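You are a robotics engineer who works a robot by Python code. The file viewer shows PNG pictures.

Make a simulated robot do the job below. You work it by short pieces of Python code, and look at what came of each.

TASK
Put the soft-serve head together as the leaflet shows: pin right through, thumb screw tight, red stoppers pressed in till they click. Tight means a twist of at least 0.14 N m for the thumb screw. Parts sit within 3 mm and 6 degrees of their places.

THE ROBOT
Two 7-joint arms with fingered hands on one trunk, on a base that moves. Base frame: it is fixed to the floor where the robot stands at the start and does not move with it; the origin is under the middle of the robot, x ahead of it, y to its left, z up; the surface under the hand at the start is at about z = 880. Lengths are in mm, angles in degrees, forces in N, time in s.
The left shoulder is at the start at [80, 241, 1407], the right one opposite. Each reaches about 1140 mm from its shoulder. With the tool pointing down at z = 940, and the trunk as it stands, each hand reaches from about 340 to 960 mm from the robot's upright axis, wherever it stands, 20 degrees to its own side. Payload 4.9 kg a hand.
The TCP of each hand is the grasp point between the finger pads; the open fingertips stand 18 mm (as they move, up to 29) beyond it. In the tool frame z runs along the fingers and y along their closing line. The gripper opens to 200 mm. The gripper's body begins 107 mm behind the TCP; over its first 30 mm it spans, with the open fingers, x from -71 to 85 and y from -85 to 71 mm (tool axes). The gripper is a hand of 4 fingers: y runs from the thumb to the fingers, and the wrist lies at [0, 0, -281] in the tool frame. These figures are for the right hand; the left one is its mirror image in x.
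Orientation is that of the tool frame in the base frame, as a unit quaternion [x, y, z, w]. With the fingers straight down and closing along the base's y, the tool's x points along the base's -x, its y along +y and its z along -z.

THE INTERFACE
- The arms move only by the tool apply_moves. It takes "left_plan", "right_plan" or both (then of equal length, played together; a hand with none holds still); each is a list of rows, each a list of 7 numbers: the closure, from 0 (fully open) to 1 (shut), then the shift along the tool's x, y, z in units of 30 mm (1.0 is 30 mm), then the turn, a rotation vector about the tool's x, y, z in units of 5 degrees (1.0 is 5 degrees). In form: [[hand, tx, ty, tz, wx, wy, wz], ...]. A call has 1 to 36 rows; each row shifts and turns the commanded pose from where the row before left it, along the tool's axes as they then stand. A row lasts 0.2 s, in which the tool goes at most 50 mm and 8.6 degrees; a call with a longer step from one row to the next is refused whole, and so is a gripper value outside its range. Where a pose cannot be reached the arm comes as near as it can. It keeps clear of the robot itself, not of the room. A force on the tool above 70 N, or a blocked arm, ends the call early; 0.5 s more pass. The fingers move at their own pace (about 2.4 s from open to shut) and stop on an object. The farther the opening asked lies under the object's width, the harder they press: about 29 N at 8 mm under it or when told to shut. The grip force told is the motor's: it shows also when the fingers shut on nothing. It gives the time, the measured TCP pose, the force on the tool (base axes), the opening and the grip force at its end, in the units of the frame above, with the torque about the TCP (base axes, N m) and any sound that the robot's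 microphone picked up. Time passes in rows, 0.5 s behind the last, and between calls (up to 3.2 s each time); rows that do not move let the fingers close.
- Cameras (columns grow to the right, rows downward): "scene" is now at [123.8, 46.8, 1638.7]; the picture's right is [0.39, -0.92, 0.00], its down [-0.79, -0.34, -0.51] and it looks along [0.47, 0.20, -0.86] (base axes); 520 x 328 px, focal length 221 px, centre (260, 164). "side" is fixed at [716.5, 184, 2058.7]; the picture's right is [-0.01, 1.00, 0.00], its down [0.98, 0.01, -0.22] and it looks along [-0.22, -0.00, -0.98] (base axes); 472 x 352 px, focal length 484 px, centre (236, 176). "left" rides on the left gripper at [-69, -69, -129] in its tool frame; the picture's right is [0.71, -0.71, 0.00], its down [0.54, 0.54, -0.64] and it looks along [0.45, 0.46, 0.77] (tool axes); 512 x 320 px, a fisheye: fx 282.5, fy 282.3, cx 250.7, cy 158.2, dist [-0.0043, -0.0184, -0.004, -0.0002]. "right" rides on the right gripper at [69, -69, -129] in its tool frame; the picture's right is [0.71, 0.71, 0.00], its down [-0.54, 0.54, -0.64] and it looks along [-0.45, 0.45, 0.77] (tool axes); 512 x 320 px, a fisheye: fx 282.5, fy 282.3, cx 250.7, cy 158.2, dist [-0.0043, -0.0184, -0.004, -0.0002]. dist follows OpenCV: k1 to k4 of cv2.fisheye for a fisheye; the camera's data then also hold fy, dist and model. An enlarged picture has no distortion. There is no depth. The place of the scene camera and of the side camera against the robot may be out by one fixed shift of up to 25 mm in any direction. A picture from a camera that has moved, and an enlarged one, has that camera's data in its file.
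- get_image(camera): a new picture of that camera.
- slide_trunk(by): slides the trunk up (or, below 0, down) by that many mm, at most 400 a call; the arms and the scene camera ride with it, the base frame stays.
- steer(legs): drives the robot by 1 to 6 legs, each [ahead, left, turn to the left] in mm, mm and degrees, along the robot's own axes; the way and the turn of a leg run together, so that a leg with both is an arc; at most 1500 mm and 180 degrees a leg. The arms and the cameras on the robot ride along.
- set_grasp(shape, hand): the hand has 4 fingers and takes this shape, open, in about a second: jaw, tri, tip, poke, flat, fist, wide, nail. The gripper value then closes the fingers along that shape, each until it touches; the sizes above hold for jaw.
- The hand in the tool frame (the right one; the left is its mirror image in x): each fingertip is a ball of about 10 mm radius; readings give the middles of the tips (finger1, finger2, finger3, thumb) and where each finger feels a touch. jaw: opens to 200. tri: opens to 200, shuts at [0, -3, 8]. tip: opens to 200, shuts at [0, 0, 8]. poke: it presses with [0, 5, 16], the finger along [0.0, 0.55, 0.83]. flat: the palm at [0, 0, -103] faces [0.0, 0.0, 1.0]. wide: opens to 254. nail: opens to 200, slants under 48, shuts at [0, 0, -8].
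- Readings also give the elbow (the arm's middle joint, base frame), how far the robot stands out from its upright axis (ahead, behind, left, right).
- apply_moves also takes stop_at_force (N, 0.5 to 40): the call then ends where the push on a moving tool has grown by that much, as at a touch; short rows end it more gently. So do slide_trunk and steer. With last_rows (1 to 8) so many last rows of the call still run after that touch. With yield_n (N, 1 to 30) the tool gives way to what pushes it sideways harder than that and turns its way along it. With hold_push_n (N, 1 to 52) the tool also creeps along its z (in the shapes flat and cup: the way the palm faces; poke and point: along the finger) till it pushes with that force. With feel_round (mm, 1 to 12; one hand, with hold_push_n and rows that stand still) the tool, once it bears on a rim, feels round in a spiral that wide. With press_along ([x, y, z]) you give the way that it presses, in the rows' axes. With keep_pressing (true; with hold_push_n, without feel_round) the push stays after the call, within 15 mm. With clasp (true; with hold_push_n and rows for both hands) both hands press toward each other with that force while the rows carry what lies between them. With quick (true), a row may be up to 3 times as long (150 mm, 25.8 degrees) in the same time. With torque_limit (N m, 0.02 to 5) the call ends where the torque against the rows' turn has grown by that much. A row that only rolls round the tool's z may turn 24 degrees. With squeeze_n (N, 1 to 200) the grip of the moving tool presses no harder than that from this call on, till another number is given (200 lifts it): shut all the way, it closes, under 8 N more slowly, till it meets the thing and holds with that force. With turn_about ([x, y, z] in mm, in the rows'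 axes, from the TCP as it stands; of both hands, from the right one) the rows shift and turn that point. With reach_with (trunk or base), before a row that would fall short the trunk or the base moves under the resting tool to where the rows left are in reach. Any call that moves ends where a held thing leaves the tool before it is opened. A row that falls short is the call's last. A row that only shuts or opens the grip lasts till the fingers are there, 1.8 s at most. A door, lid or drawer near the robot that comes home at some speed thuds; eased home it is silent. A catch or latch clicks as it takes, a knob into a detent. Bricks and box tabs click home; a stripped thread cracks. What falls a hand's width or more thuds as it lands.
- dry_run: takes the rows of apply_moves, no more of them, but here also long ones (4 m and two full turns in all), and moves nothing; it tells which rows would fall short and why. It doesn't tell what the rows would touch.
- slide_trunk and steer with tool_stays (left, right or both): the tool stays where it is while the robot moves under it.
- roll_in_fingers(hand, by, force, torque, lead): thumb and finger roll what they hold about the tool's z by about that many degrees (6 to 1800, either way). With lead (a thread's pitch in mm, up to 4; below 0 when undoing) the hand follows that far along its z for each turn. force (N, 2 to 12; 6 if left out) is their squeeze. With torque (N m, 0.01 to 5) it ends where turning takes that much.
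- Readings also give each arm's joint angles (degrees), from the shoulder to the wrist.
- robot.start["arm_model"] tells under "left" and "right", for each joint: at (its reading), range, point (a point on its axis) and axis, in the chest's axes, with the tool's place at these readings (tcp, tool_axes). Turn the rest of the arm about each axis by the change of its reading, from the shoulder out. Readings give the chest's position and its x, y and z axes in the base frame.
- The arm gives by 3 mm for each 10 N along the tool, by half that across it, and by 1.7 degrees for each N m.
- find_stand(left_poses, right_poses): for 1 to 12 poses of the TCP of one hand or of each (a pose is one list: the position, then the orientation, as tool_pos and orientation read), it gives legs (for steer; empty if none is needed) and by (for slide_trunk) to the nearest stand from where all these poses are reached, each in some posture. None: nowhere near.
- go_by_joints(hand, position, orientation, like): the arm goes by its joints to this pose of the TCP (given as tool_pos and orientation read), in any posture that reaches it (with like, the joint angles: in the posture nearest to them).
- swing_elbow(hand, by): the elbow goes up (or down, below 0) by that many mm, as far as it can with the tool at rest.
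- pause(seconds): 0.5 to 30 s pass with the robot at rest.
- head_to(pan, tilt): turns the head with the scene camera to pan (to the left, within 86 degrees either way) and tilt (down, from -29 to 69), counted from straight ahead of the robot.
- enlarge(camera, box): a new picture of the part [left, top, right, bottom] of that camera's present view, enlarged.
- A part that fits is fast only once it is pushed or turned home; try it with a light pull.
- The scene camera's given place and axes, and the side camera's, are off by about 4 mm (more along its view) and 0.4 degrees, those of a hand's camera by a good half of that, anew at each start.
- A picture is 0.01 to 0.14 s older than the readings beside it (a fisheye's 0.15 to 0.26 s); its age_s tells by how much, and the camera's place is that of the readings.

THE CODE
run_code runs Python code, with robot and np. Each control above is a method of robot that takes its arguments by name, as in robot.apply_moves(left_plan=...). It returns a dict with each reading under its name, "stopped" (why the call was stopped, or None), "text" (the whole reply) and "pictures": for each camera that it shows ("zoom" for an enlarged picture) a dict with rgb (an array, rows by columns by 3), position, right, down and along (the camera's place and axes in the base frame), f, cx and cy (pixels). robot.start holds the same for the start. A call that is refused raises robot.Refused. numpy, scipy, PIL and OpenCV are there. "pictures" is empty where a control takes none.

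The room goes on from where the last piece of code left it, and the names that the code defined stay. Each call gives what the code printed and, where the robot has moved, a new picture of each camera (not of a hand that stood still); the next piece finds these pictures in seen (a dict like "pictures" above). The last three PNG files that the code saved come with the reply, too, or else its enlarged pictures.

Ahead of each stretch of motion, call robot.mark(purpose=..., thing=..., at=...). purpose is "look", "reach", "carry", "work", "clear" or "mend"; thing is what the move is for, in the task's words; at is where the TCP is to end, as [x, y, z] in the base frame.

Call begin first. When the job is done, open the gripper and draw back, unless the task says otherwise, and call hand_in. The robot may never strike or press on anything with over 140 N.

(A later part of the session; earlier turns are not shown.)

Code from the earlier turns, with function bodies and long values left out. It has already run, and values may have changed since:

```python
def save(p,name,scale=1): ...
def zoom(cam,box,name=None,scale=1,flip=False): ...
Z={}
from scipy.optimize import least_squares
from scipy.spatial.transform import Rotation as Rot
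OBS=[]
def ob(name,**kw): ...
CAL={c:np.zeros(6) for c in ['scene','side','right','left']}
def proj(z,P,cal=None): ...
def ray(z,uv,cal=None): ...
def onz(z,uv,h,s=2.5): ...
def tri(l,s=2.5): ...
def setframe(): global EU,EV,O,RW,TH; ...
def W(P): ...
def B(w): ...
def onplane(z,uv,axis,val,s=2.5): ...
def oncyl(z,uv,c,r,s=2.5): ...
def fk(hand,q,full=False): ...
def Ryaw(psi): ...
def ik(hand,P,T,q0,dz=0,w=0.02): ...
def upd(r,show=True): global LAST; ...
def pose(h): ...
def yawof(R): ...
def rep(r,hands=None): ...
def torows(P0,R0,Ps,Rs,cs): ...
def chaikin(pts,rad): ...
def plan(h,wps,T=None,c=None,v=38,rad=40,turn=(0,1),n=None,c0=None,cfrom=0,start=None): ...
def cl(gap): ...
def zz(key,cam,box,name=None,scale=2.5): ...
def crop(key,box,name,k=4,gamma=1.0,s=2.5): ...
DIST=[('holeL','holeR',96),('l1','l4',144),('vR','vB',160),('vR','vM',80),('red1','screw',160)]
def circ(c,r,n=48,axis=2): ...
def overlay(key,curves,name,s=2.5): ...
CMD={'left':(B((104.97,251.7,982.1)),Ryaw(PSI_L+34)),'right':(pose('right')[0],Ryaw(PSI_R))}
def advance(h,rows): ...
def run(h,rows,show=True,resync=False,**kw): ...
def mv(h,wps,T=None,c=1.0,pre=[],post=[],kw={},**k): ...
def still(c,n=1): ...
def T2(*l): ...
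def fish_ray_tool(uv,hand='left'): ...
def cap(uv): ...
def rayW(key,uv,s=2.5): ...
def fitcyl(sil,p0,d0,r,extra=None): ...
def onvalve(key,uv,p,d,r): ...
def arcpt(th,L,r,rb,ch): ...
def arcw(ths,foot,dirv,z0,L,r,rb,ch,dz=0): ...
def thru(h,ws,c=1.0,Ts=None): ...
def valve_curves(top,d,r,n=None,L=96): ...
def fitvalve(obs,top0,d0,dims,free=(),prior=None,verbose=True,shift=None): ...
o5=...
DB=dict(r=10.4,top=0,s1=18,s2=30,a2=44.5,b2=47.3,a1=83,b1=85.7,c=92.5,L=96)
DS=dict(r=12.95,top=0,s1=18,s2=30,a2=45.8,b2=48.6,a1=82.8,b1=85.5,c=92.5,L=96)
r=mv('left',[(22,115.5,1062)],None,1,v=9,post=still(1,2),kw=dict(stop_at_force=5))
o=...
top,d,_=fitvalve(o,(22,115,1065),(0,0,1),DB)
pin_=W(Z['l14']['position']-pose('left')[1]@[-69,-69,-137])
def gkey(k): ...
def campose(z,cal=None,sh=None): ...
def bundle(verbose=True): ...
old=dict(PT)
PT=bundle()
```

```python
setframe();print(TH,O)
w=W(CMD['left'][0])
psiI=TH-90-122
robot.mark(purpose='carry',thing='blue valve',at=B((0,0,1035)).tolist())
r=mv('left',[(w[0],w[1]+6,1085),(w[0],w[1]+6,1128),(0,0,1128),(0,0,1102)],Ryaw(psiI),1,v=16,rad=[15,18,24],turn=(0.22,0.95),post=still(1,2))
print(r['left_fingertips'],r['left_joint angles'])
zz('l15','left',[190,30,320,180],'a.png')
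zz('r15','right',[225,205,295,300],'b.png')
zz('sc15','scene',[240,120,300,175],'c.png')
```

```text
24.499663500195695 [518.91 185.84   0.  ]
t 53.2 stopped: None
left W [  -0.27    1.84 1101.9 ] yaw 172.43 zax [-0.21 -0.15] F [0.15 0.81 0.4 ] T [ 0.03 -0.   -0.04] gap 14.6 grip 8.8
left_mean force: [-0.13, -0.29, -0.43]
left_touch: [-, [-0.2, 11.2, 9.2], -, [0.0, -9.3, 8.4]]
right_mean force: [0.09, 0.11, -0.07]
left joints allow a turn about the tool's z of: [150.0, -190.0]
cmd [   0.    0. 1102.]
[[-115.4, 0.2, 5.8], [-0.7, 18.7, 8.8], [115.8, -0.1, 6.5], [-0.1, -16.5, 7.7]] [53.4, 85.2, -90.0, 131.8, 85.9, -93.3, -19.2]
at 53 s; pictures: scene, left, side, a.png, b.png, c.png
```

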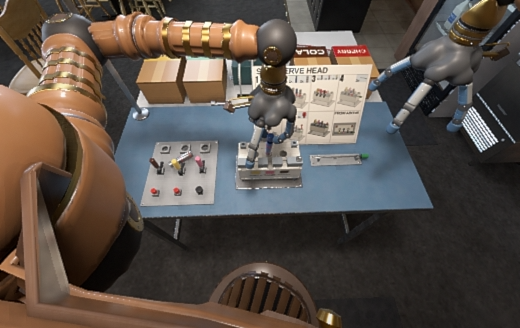

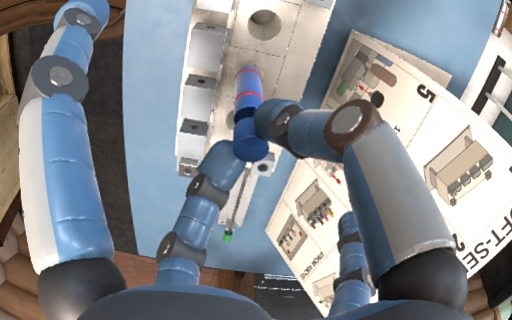

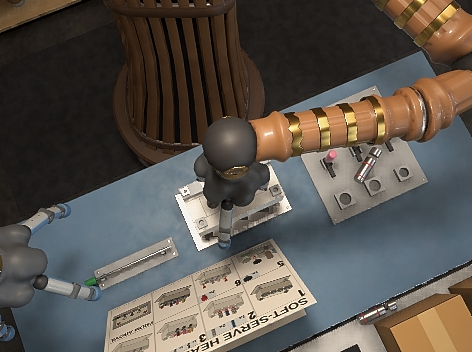

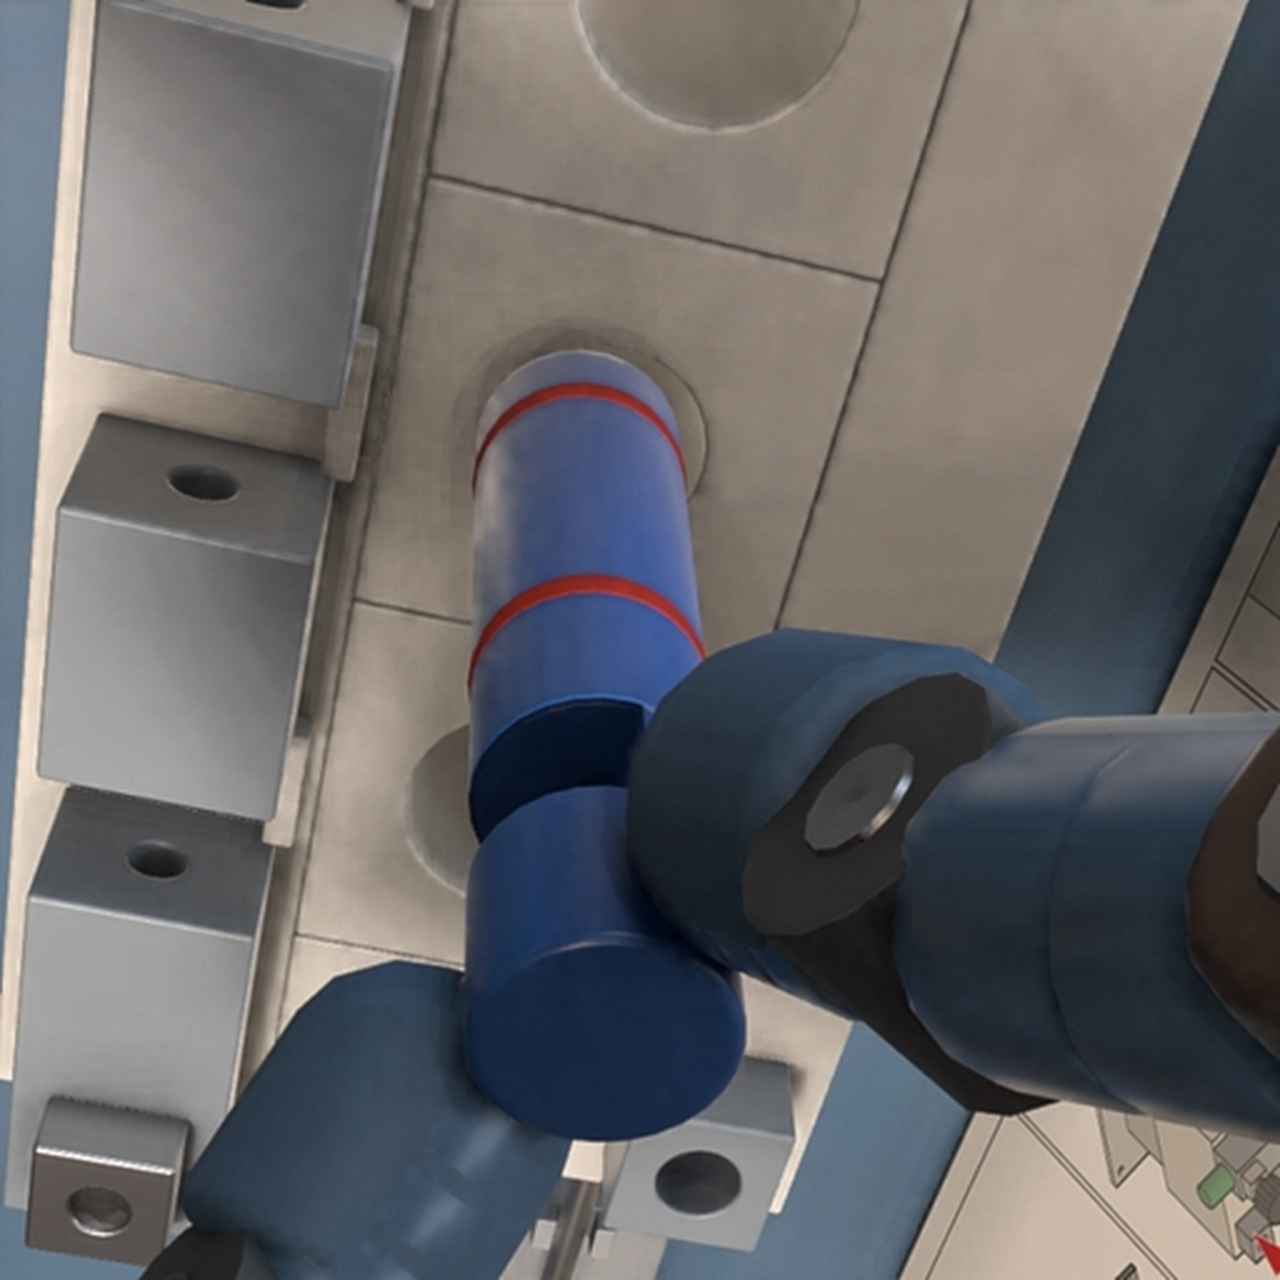

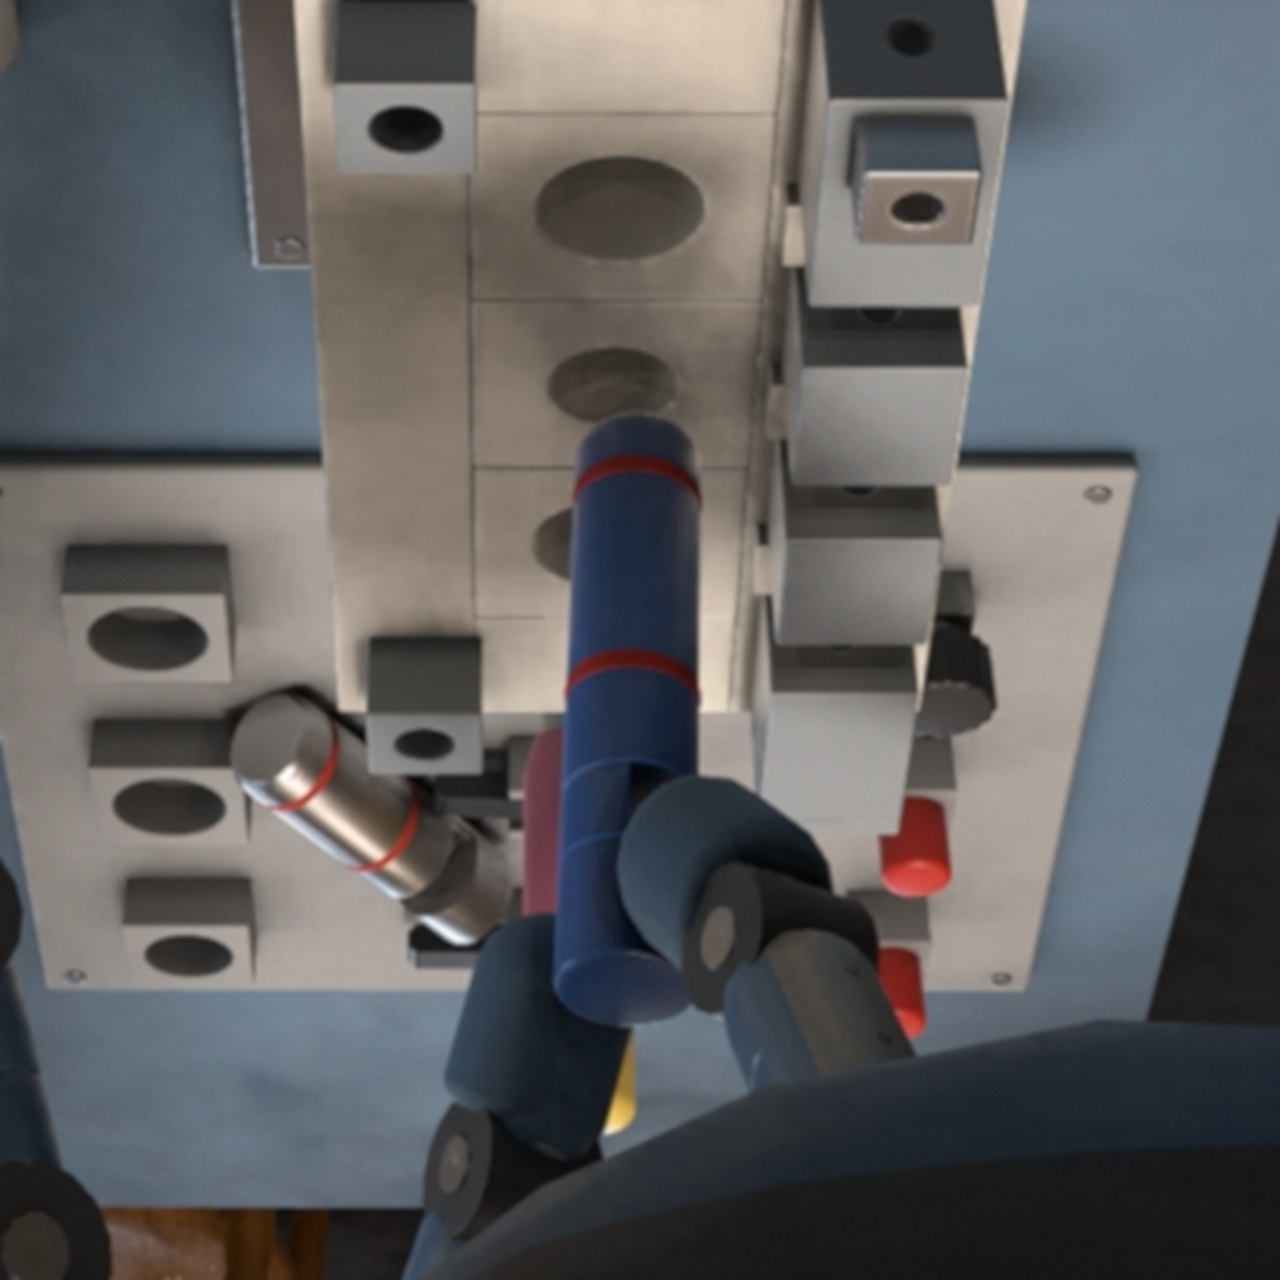

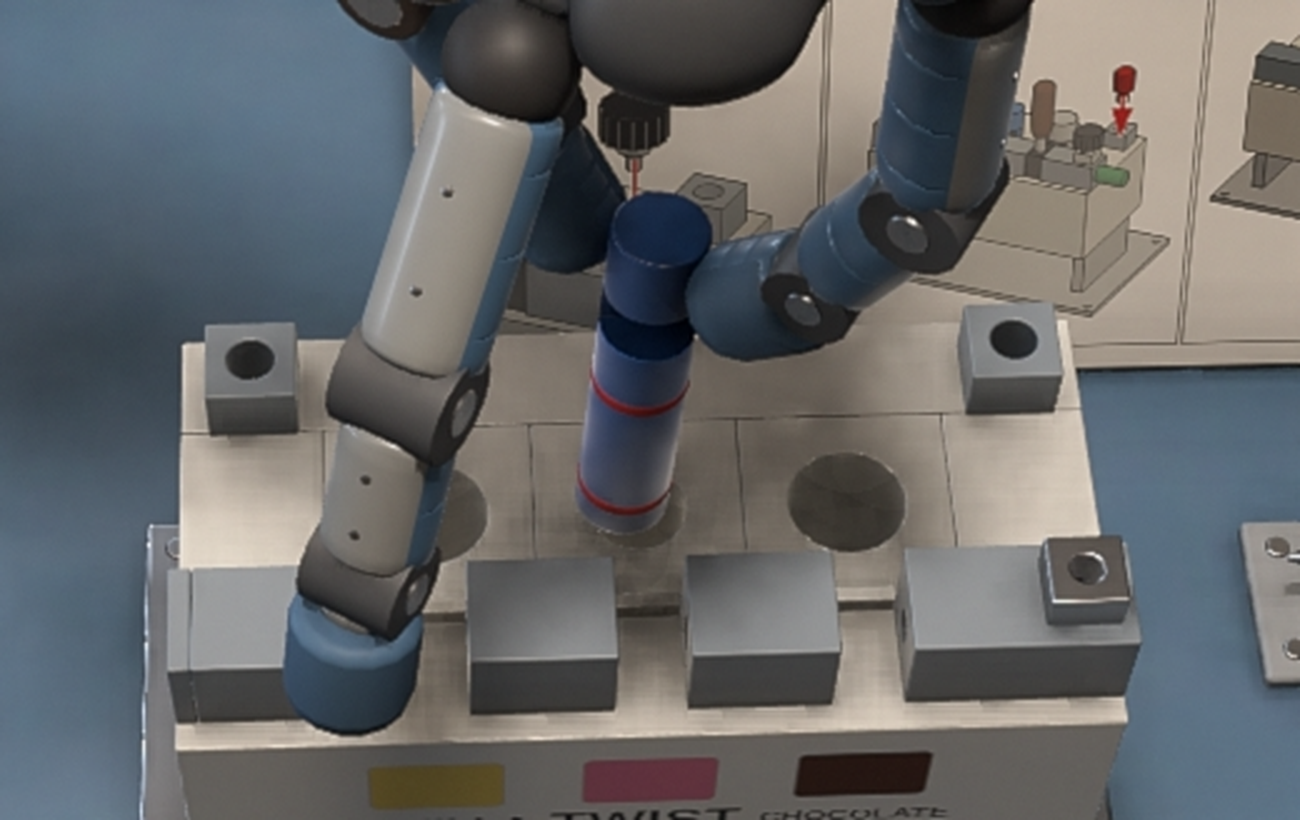

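```python
ZH=PT['holeM'][2]
def register(key,l,s=2.5,sig=1.5):
    z=Z[key];Pw=np.array([B(w) for w,_ in l]);uv=np.array([u for _,u in l])/s
    dist=np.linalg.norm(Pw-z['position'],axis=1)[:,None]/z['f']
    def f(x): z['sh']=x;return np.r_[((proj(z,Pw)-uv)*dist).ravel()/0.15,x/sig]
    x=least_squares(f,np.zeros(3),loss='soft_l1').x;e=f(x)[:-3]*0.15
    print(key,'shift',x@RW,'maxres',np.abs(e).max().round(2))
def H(u,v,dz=0): return (u,v,ZH+dz)
SCR=W(PT['scrH']);STL=W(PT['stopL']);STR=W(PT['stopR']);PH=W(PT['pinhole']);print(SCR,STL,STR,PH,W(PT['l2']),W(PT['l3']))
register('l15',[(H(23.9,24),(881,281)),(H(-23.9,24),(430,177)),(H(-23.9,-24),(356,601)),(H(-23.9,-72),(298,934)),(SCR,(98,1211)),(STR,(699,1182))])
register('r15',[(H(0,-48),(620,208)),(H(0,0),(614,385)),(H(23.9,-24),(470,299)),(H(23.9,24),(473,467)),(SCR,(918,208)),(STR,(406,129)),(STL,(424,744))])
register('sc15',[(H(0,-48),(847,502)),(H(23.9,24),(529,424)),(H(23.9,-24),(735,419)),(SCR,(1088,567)),(STR,(1013,339)),(STL,(250,359))])
o={'l15':dict(sil=[(474,540),(470,760),(466,950),(692,540),(742,1000)],top=[(600,944),(520,966),(466,1040),(520,1118),(605,1140),(700,1113),(745,1035)],s1=[(610,786),(550,795),(500,825)],s2=[(600,697),(540,710),(495,742)],b2=[(590,574),(530,592),(650,591)],a2=[(590,591),(530,610),(650,608)],b1=[(585,382),(530,398),(640,400)],a1=[(585,396),(530,412),(640,414)]),
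'r15':dict(sil=[(572,530),(568,650),(562,800),(556,950),(699,530),(697,650),(696,760)],top=[(622,1024),(580,1014),(665,1016)],b1=[(638,456)],a1=[(638,472)],b2=[(633,650)],a2=[(633,668)],L=[(638,416)]),
'sc15':dict(sil=[(583,460),(596,350),(606,270),(676,460),(688,370)],top=[(660,192),(660,265),(610,232),(711,228)],b1=[(622,514)],b2=[(638,417)])}
top,d,_=fitvalve(o,(0,0,1104),(0,0,1),DB)
pin_=W(campose(Z['l15'])[0]-pose('left')[1]@[-69,-69,-137])
print('bottom',top-96*d,'depth',(top-pin_)@d,'off',(pin_-top)-((pin_-top)@d)*d,pin_)
for k,uv in [('l15',(643,708)),('r15',(630,765))]:
    s,v=onvalve(k,uv,top,d,10.4);print(k,s,np.degrees(np.arctan2(v[1],v[0]))%360)
```

```text
[ -40.96  -93.09 1035.74] [  33.23   88.13 1018.  ] [  33.11  -88.04 1017.65] [ -40.78 -104.9  1013.89] [  23.97   24.31 1001.66] [  23.92  -23.98 1001.73]
l15 shift [ 1.03 -1.28 -0.42] maxres 0.45
r15 shift [-0.73  0.84 -0.18] maxres 0.3
sc15 shift [ 0.21 -0.17 -0.57] maxres 0.18
rms 0.46933725884468236 top [   0.49   -1.51 1103.96] d [ 4.62 -5.79 99.73] {} shifts [ 0.19 -8.05  3.34 -0.09 -0.24  0.87]
bottom [  -3.94    4.05 1008.22] depth 8.492114897773925 off [-1.27  2.81  0.22] [  -1.18    1.8  1095.71]
l15 -29.370638405267144 81.36282771575942
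r15 -28.275923354738737 270.51291898328117
at 53 s; pictures: none, as the robot has not moved
```

```python
def align_to(h,top,d,tgt_top,dyaw=0,dtarget=(0,0,1)):
    p,R=CMD[h];db=RW@d;zt_=RW@np.array(dtarget,float);ax=np.cross(db,zt_);Rc=Rot.from_rotvec(ax/np.linalg.norm(ax)*np.arcsin(np.linalg.norm(ax))).as_matrix()
    Rc=Rot.from_euler('z',dyaw,degrees=True).as_matrix()@Rc
    return W(B(tgt_top)+Rc@(p-B(top))),Rc@R
w1,T1=align_to('left',top,d,(0,0,1102),3.5);print(w1)
rows=plan('left',[w1],T1,1,n=3,start=CMD['left'])
rows+=plan('left',[w1-[0,0,26]],T1,1,v=4.5,start=(B(w1),T1))
r=run('left',rows+still(1,2),stop_at_force=4)
print(r['left_fingertips'])
zz('l16','left',[190,30,320,180],'a.png',2)
zz('r16','right',[225,205,295,300],'b.png',2)
```

```text
[  -0.48    1.36 1099.94]
t 56.0 stopped: None
left W [  -1.03    1.86 1074.7 ] yaw 175.64 zax [ 2.81 -3.33] F [-0.23  0.22 -0.2 ] T [-0.01 -0.02  0.02] gap 15.1 grip 9.2
left_mean force: [0.02, 0.43, -0.51]
left_touch: [-, [0.4, 10.9, 8.5], -, [0.3, -8.2, 7.3]]
right_mean force: [-0.34, -0.08, -0.22]
left joints allow a turn about the tool's z of: [150.0, -190.0]
cmd [  -0.48    1.36 1073.94]
[[-115.4, 0.2, 5.8], [0.0, 17.2, 7.2], [115.8, -0.1, 6.5], [-0.1, -16.5, 7.7]]
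at 56 s; pictures: scene, left, side, a.png, b.png
```

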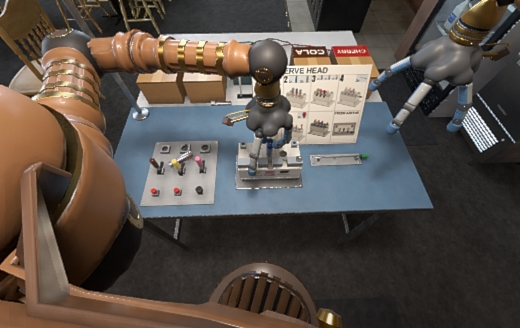

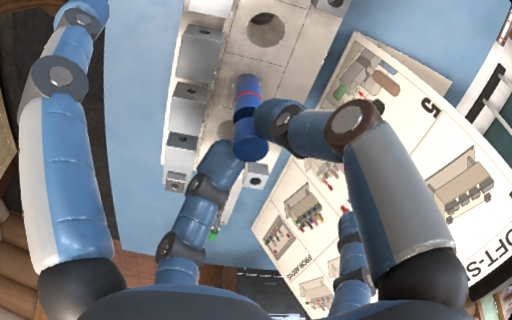

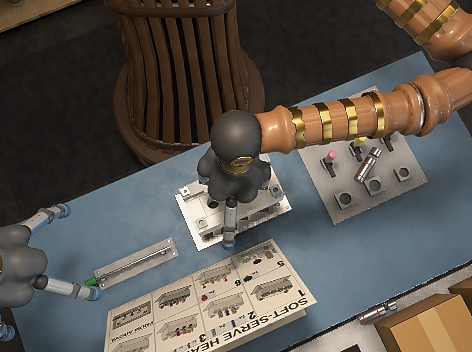

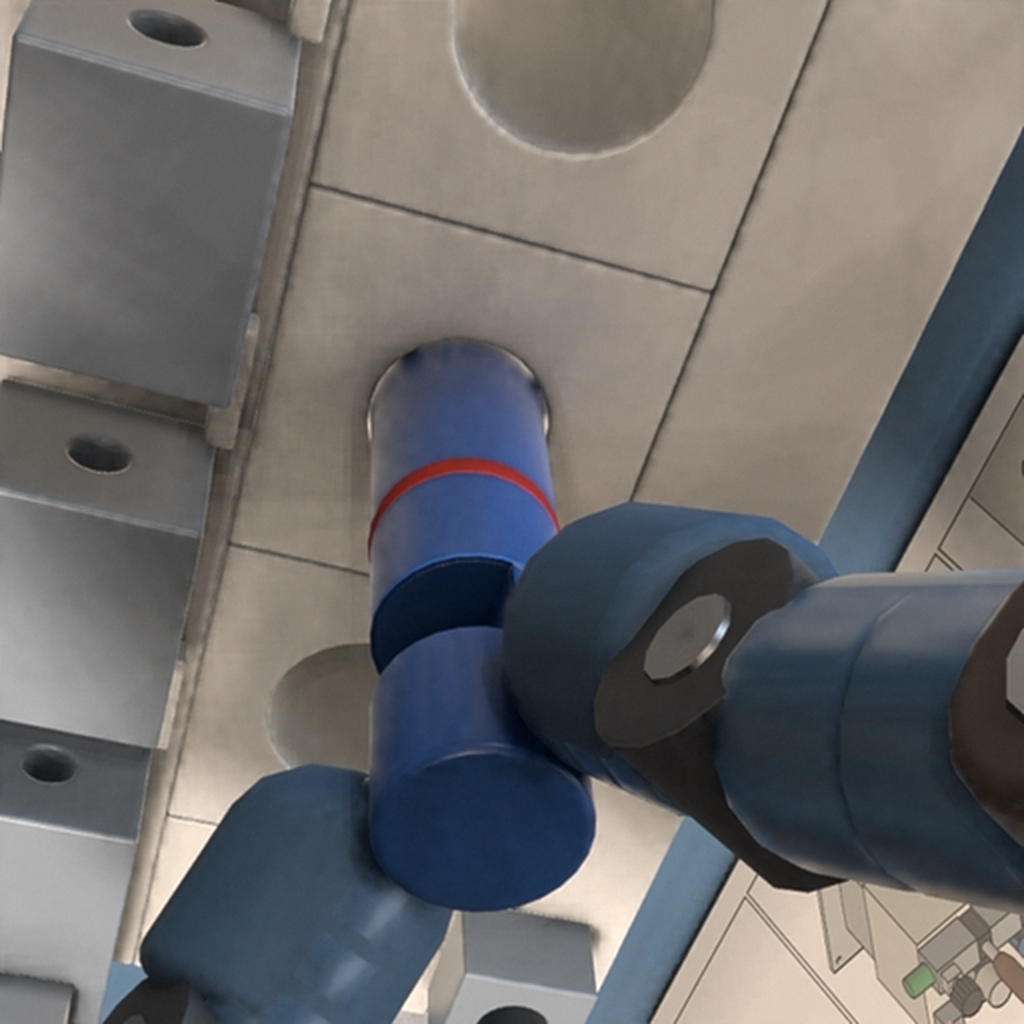

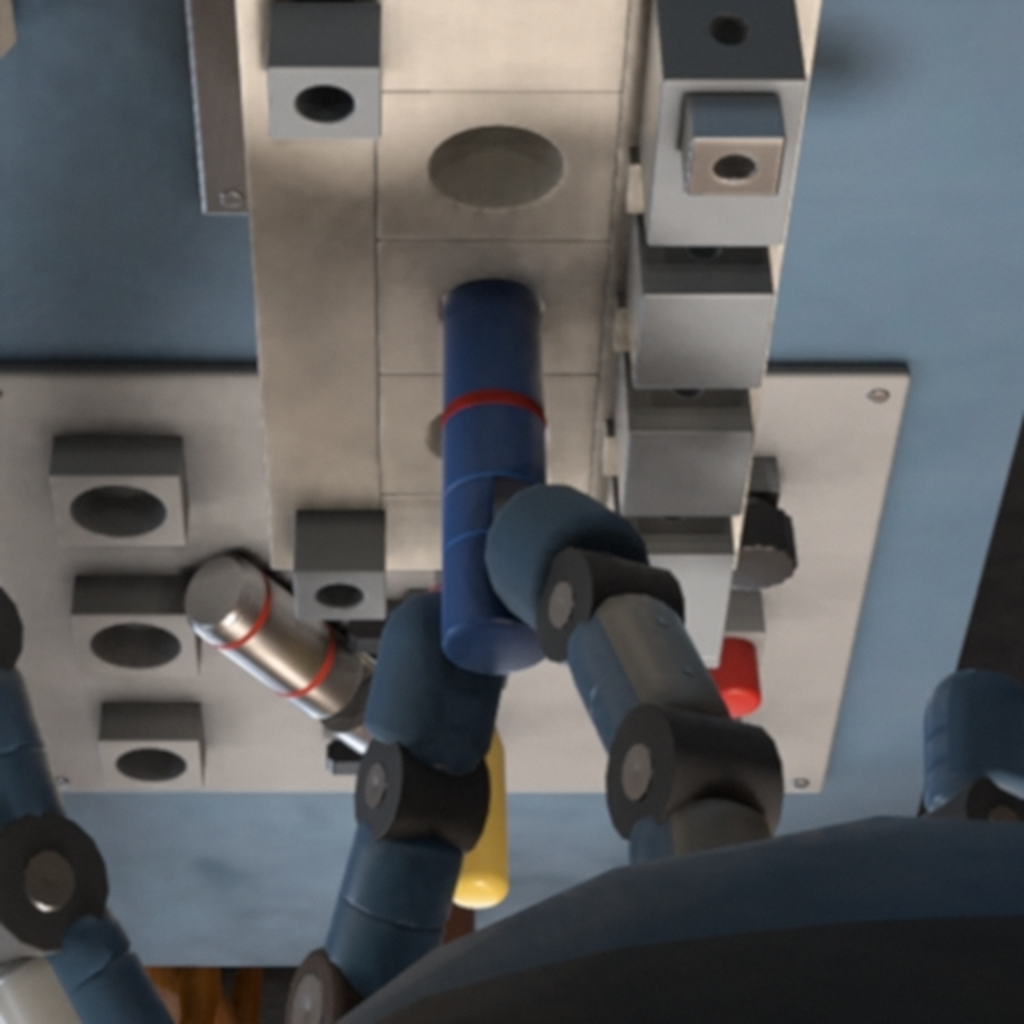

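```python
w=W(CMD['left'][0])
rows=plan('left',[(w[0],w[1],1043)],None,1,v=5,start=CMD['left'])
rows+=plan('left',[(w[0],w[1],1032)],None,1,v=2,start=(B((w[0],w[1],1043)),CMD['left'][1]))
r=run('left',rows,stop_at_force=3)
print(r['left_fingertips'])
zz('l17','left',[190,30,320,180],'a.png')
zz('r17','right',[230,205,290,270],'b.png')
zz('sc17','scene',[248,130,292,170],'c.png')
```

```text
t 59.6 stopped: stopped in row 15 (left hand): the force on the tool changed by as much as was asked; the commanded pose now lies on the row's line, as far along as the tool got
left W [   0.66    0.75 1034.5 ] yaw 175.64 zax [ 2.86 -3.23] F [ 0.12  0.27 -0.8 ] T [ 0.07 -0.01  0.02] gap 17.1 grip 9.2
left_touch: [-, [-0.4, 11.0, 7.6], -, [0.1, -10.0, 7.5]]
left joints allow a turn about the tool's z of: [160.0, -200.0]
stopped in row 15 (left hand): the force on the tool changed by as much as was asked; the commanded pose now lies on the row's line, as far along as the tool got
cmd [   0.66    0.75 1034.5 ]
[[-115.4, 0.2, 5.8], [0.0, 17.2, 7.2], [115.8, -0.1, 6.5], [0.2, -16.8, 8.1]]
at 60 s; pictures: scene, left, side, a.png, b.png, c.png
```

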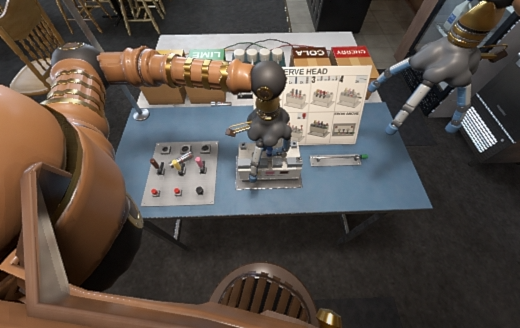

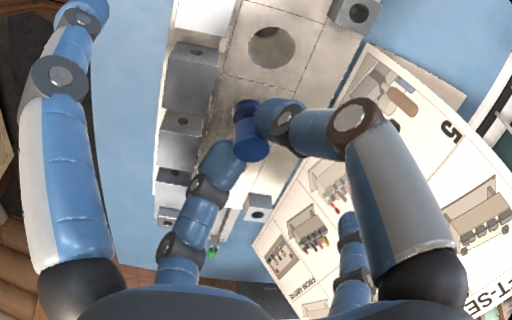

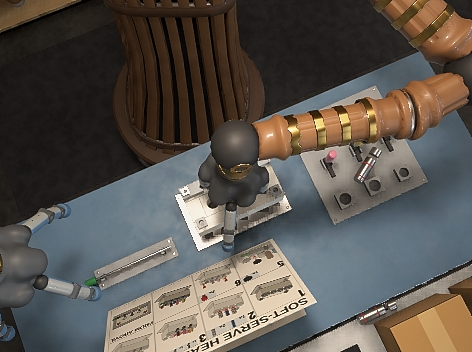

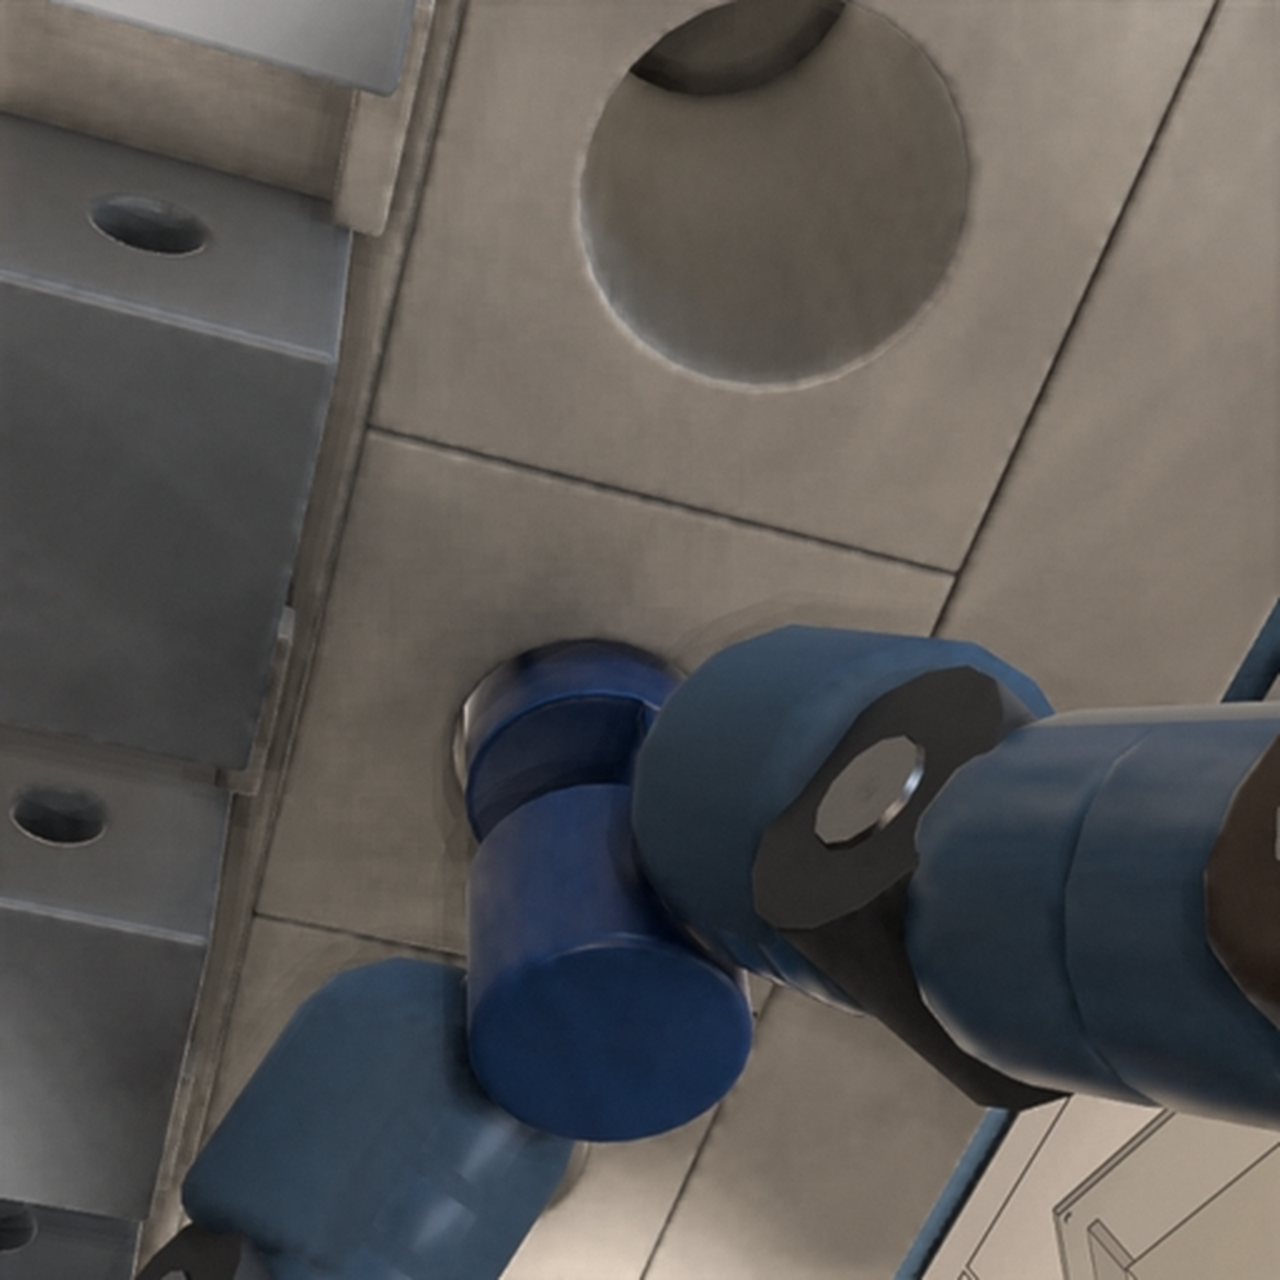

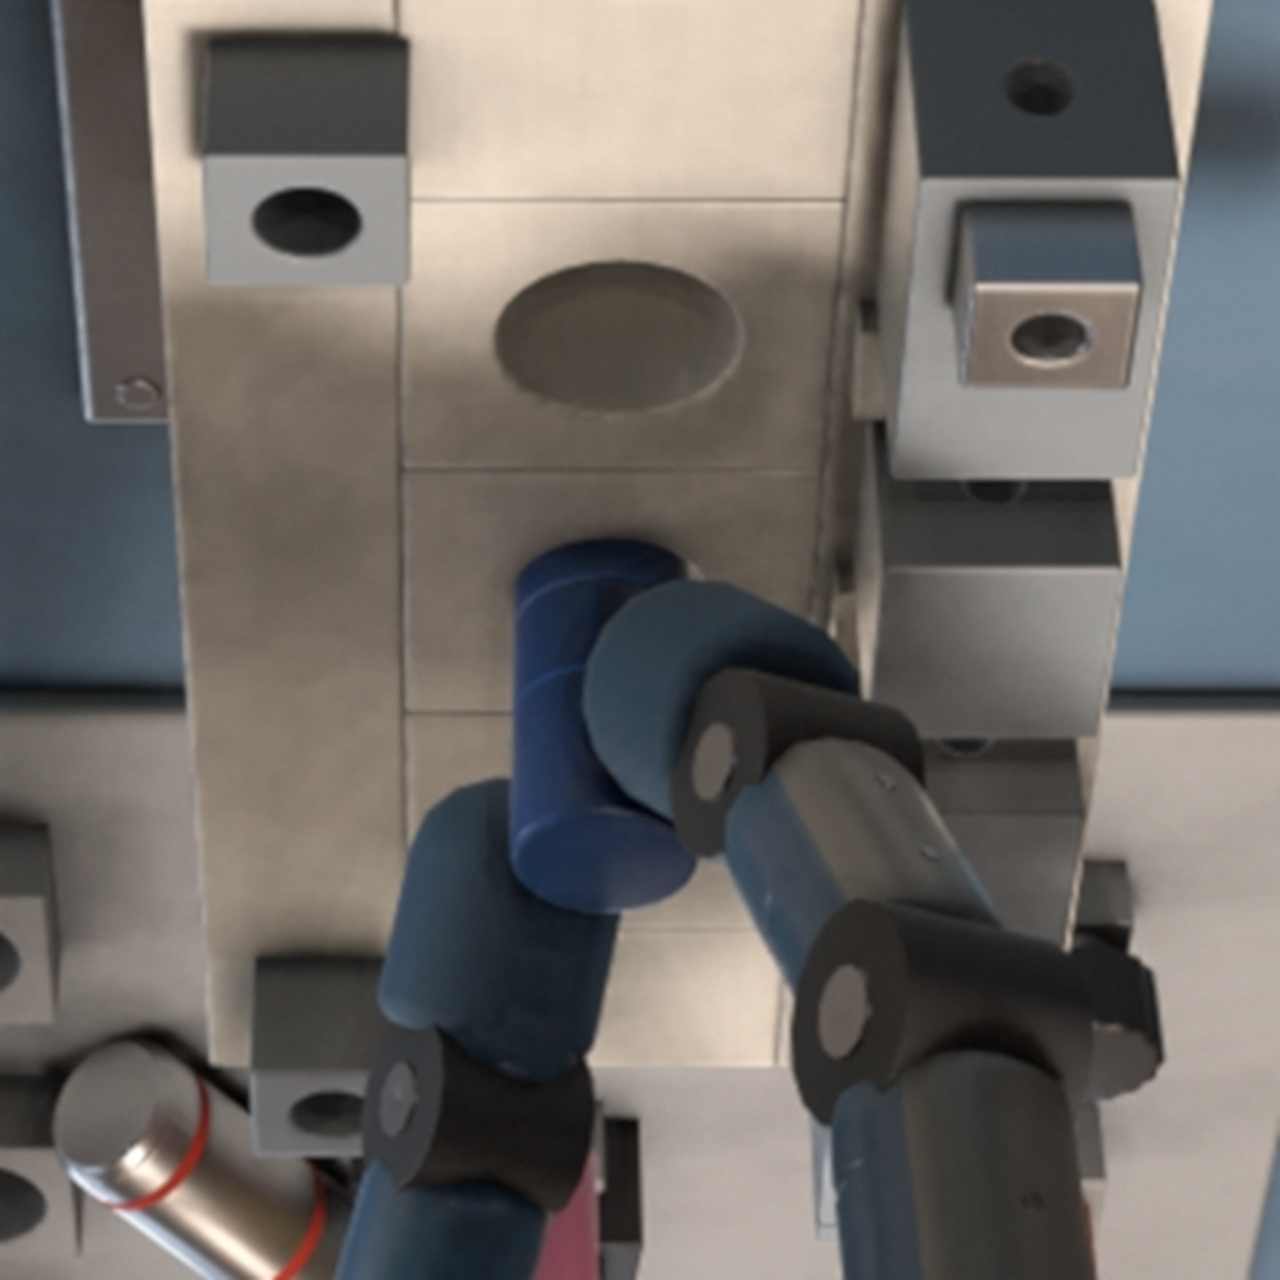

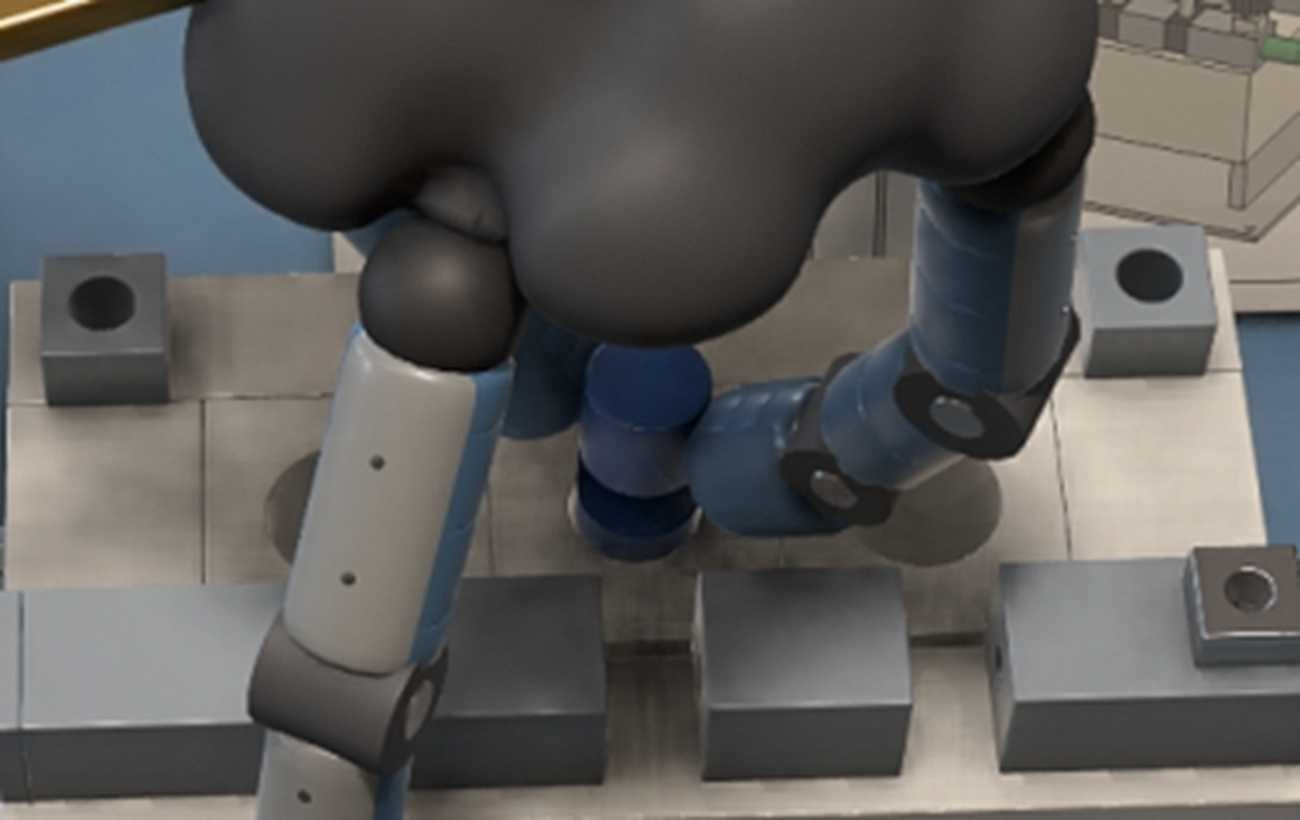

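```python
CMD['left']=(B((w[0],w[1],1034.5)),CMD['left'][1])
def run(h,rows,show=True,**kw):
    c0=CMD[h]
    r=robot.apply_moves(**{h+'_plan':rows},**kw);upd(r,False)
    st=r.get('stopped') or ''
    if "row's line" in st:
        import re
        k=int(re.search(r'row (\d+)',st).group(1));advance(h,rows[:k-1]);p0,R0=CMD[h];advance(h,rows[k-1:k]);p1,R1=CMD[h]
        dl=p1-p0;L=np.linalg.norm(dl)
        CMD[h]=(p0+dl/L*((pose(h)[0]-p0)@dl/L) if L>1e-6 else p0,R1)
    elif st or 'hold_push_n' in kw or 'yield_n' in kw: CMD[h]=(pose(h)[0],pose(h)[1] if st or 'yield_n' in kw else CMD[h][1])
    else: advance(h,rows)
    if show: rep(r,[h]);print('cmd',W(CMD[h][0]))
    return r
register('l17',[(H(23.9,24),(957,574)),(H(-23.9,24),(370,428)),(H(-23.9,-24),(254,915)),(H(23.9,-24),(773,984))])
register('r17',[(H(0,-48),(620,336)),(H(23.9,-24),(403,468)),(H(23.9,24),(405,711)),(SCR,(1050,338)),(STR,(306,221))])
top=W(tri([('l17',(609,1041)),('r17',(603,860))]));print(top)
for k,uv in [('l17',(644,704)),('r17',(597,585))]:
    s,v=onvalve(k,uv,top,np.array([0,0,1.]),10.4);print(k,s,np.degrees(np.arctan2(v[1],v[0]))%360)
```

```text
l17 shift [ 1.71 -0.06 -0.62] maxres 2.63
r17 shift [-0.67  0.51 -0.39] maxres 0.21
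[   1.27   -1.03 1036.78]
l17 -29.450683149474457 86.45300447909183
r17 -28.357766365873204 273.1180956796427
at 60 s; pictures: none, as the robot has not moved
```

```python
def finger_pts(rt):
    xs=[10,21,33,45,110];K=(np.interp(rt,xs,[54,62,71,78.5,92]),np.interp(rt,xs,[-51,-52,-53.5,-55.5,-60]));J=(np.interp(rt,xs,[27,36,46.5,56.5,105]),np.interp(rt,xs,[-18,-20,-23,-25,-27]))
    return [(55,-118),K,J,(rt,8)]
IDLE={146:[(55,-118),(100,-66),(126,-36),(146,-12.5)],130:[(55,-118),(96,-63),(117,-30),(130,-1.5)],116:[(55,-118),(93,-61),(108,-27),(116,6)]}
def hand_sph(P,R,gap,shape='tip',idle=146,hand='left'):
    o=[]
    for k,dv_ in enumerate([(0,1),(0,-1),(1,0),(-1,0)]):
        pts=np.array(IDLE[idle] if (shape=='tip' and k>=2) else finger_pts(gap/2+10),float);rs=[14,14,13,11]
        for i in range(3):
            for t in np.linspace(0,1,7):
                q=pts[i]*(1-t)+pts[i+1]*t;o.append((dv_[0]*q[0],dv_[1]*q[0],q[1],rs[i]*(1-t)+rs[i+1]*t,k))
    for a in np.arange(0,360,30): o.append((48*np.cos(np.radians(a)),48*np.sin(np.radians(a)),-135,30,4))
    o+=[(0,0,-135,32,4),(0,0,-200,45,4),(0,0,-281,55,4),((-76 if hand=='left' else 76),-76,-141,22,5)]
    o=np.array(o);return W(P+o[:,:3]@R.T),o[:,3],o[:,4]
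def sbox(lo,hi):
    lo,hi=np.array(lo,float),np.array(hi,float)
    def f(p):
        q=np.abs(p-(lo+hi)/2)-(hi-lo)/2;return np.linalg.norm(np.maximum(q,0),axis=1)+np.minimum(q.max(1),0)
    return f
def scyl(u,v,r,z0,z1):
    def f(p):
        q=np.c_[np.hypot(p[:,0]-u,p[:,1]-v)-r,np.abs(p[:,2]-(z0+z1)/2)-(z1-z0)/2];return np.linalg.norm(np.maximum(q,0),axis=1)+np.minimum(q.max(1),0)
    return f
def sleaf(p):
    n=np.array([-0.869,0,0.495]);a=(p-[118,0,884])@n;t=(p-[118,0,884])@np.array([0.495,0,0.869])
    f=np.linalg.norm(np.c_[np.maximum(a,0),np.maximum(np.maximum(p[:,1]-50,-372-p[:,1]),0),np.maximum(t-308,0),np.maximum(p[:,0]-315,0)],axis=1);return f
ENV=dict(table=sbox((-168,-580,850),(358.5,620,883)),plate=sbox((-128,203,880),(147,459,887.3)),
 skR=sbox((86,231,880),(124.5,270,901.5)),skM=sbox((86,311,880),(124.5,350,901.5)),skB=sbox((88.5,394,880),(122,427.5,901.5)),
 pink=scyl(5,250.6,9.5,887,979),yellow=scyl(-2.4,331,9.5,887,979),brown=scyl(4.7,410.6,9.5,887,979),
 pinkT=sbox((-7,238,880),(44,263,905)),yellowT=sbox((-14,318,880),(18,343,910)),yellowT2=sbox((10,323,880),(38,335,905)),brownT=sbox((-7,398,880),(18,423,910)),brownT2=sbox((10,405,880),(44,416,905)),
 red1=scyl(-86,410.3,14,887,920),red2=scyl(-86,330.3,14,887,920),screw=scyl(-86,250.3,14,887,921),
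 head=sbox((-59,-105,883),(49.5,105.3,1001.7)),lugs=sbox((-54,-105,1000),(-28,109,1025.3)),boss=sbox((-50,-102,1000),(-32,-84,1035.7)),stL=sbox((23,78,1000),(43,98,1018)),stR=sbox((23,-98,1000),(43,-78,1018)),
 blue=scyl(0,0,10.5,1000,1037),leaf=sleaf,counter=sbox((370,-600,830),(800,620,867)),lime=sbox((397,186,860),(650,350,991)),lemon=sbox((397,372,860),(650,540,991)),pole=scyl(317,565,14,880,1900),polebase=scyl(317,565,40,880,895))
def clear(P,R,gap,shape='tip',idle=146,hand='left',top=5,skip=()):
    c,r_,k=hand_sph(P,R,gap,shape,idle,hand);o=[]
    for n,f in ENV.items():
        if n in skip: continue
        d_=f(c)-r_;i=d_.argmin();o.append((round(float(d_[i]),1),n,int(k[i])))
    return sorted(o)[:top]
def rowposes(h,rows,start=None):
    p,R=start or CMD[h];o=[]
    for r_ in rows:
        p=p+R@np.array(r_[1:4])*30;R=R@Rot.from_rotvec(np.radians(np.array(r_[4:7])*5)).as_matrix();o.append((p,R))
    return o
def clearpath(h,rows,gap,start=None,**k):
    best={}
    for i,(p,R) in enumerate(rowposes(h,rows,start)):
        for d_,n,f in clear(p,R,gap,hand=h,top=99,**k):
            if n not in best or d_<best[n][0]: best[n]=(d_,n,f,i)
    return sorted(best.values())[:6]
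def Rpinch(phi,tiltx=0,tilty=0):
    return Ryaw(TH+phi-90)@Rot.from_euler('y',tilty,degrees=True).as_matrix()@Rot.from_euler('x',tiltx,degrees=True).as_matrix()
top5,d5,_=fitvalve(o5,(28,380,900.2),(-0.53,0.85,0),DS,prior=lambda t,d:[(t[2]-900.2)/0.05,d[2]/0.0005])
for ty in [-3,3]:
    R=Rpinch(14,0,ty);print(ty,(R[:,0]@RW),clear(B((35,369,908)),R,42),clear(B((53,384,908)),R,24,idle=130),clear(B((53,384,908)),R,24,idle=116))
```

```text
rms 0.298408198710246 top [ 27.1  378.38 900.18] d [-54.31  83.97  -0.  ] {} shifts []
-3 [-0.24  0.97 -0.05] [(1.7, 'plate', 0), (5.8, 'yellowT', 1), (6.0, 'table', 0), (6.5, 'yellow', 1), (14.7, 'skB', 0)] [(1.1, 'skB', 0), (1.7, 'plate', 0), (3.9, 'skR', 3), (6.0, 'table', 0), (10.1, 'brownT', 1)] [(-2.7, 'skR', 3), (1.1, 'skB', 0), (1.7, 'plate', 0), (1.9, 'table', 2), (10.1, 'brownT', 1)]
3 [-0.24  0.97  0.05] [(1.7, 'plate', 0), (3.9, 'yellow', 1), (5.3, 'yellowT', 1), (6.0, 'table', 0), (8.7, 'skR', 3)] [(-9.0, 'skR', 3), (1.1, 'skB', 0), (1.7, 'plate', 0), (6.0, 'table', 0), (10.8, 'brownT', 1)] [(-5.6, 'skR', 3), (-2.4, 'plate', 3), (1.1, 'skB', 0), (1.9, 'table', 3), (10.8, 'brownT', 1)]
at 60 s; pictures: none, as the robot has not moved
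```

```python
w=W(CMD['left'][0])
robot.mark(purpose='clear',thing='blue valve',at=B((0,1,1085)).tolist())
r=run('left',still(cl(36),2),show=False)
robot.mark(purpose='mend',thing='silver valve',at=B((35,367.5,1010)).tolist())
rows=plan('left',[(w[0],w[1],1090),(35,367.5,1075),(35,367.5,1010)],Rpinch(14,0,-3),cl(42),v=34,rad=[35,55],turn=(0.08,0.92),start=CMD['left'],c0=cl(36),cfrom=0.1)
print(len(rows),clearpath('left',rows,42))
r=run('left',rows)
zz('l18','left',[170,0,350,170],'a.png')
zz('sc18','scene',[248,130,292,170],'b.png')
zz('r18','right',[230,205,290,270],'c.png')
```

```text
25 [(3.5, 'lugs', 0, 0), (8.7, 'blue', 0, 0), (17.3, 'head', 1, 0), (19.5, 'yellow', 1, 24), (36.5, 'brown', 1, 24), (39.1, 'stL', 1, 0)]
t 66.7 stopped: None
left W [  37.21  368.4  1007.8 ] yaw -51.49 zax [ 0.6  -3.23] F [ 0.11 -0.49  0.2 ] T [-0.01  0.02  0.01] gap 42.2 grip 0.1
left joints allow a turn about the tool's z of: [230.0, -110.0]
cmd [  35.   367.5 1010. ]
at 67 s; pictures: scene, left, side, a.png, b.png, c.png
```

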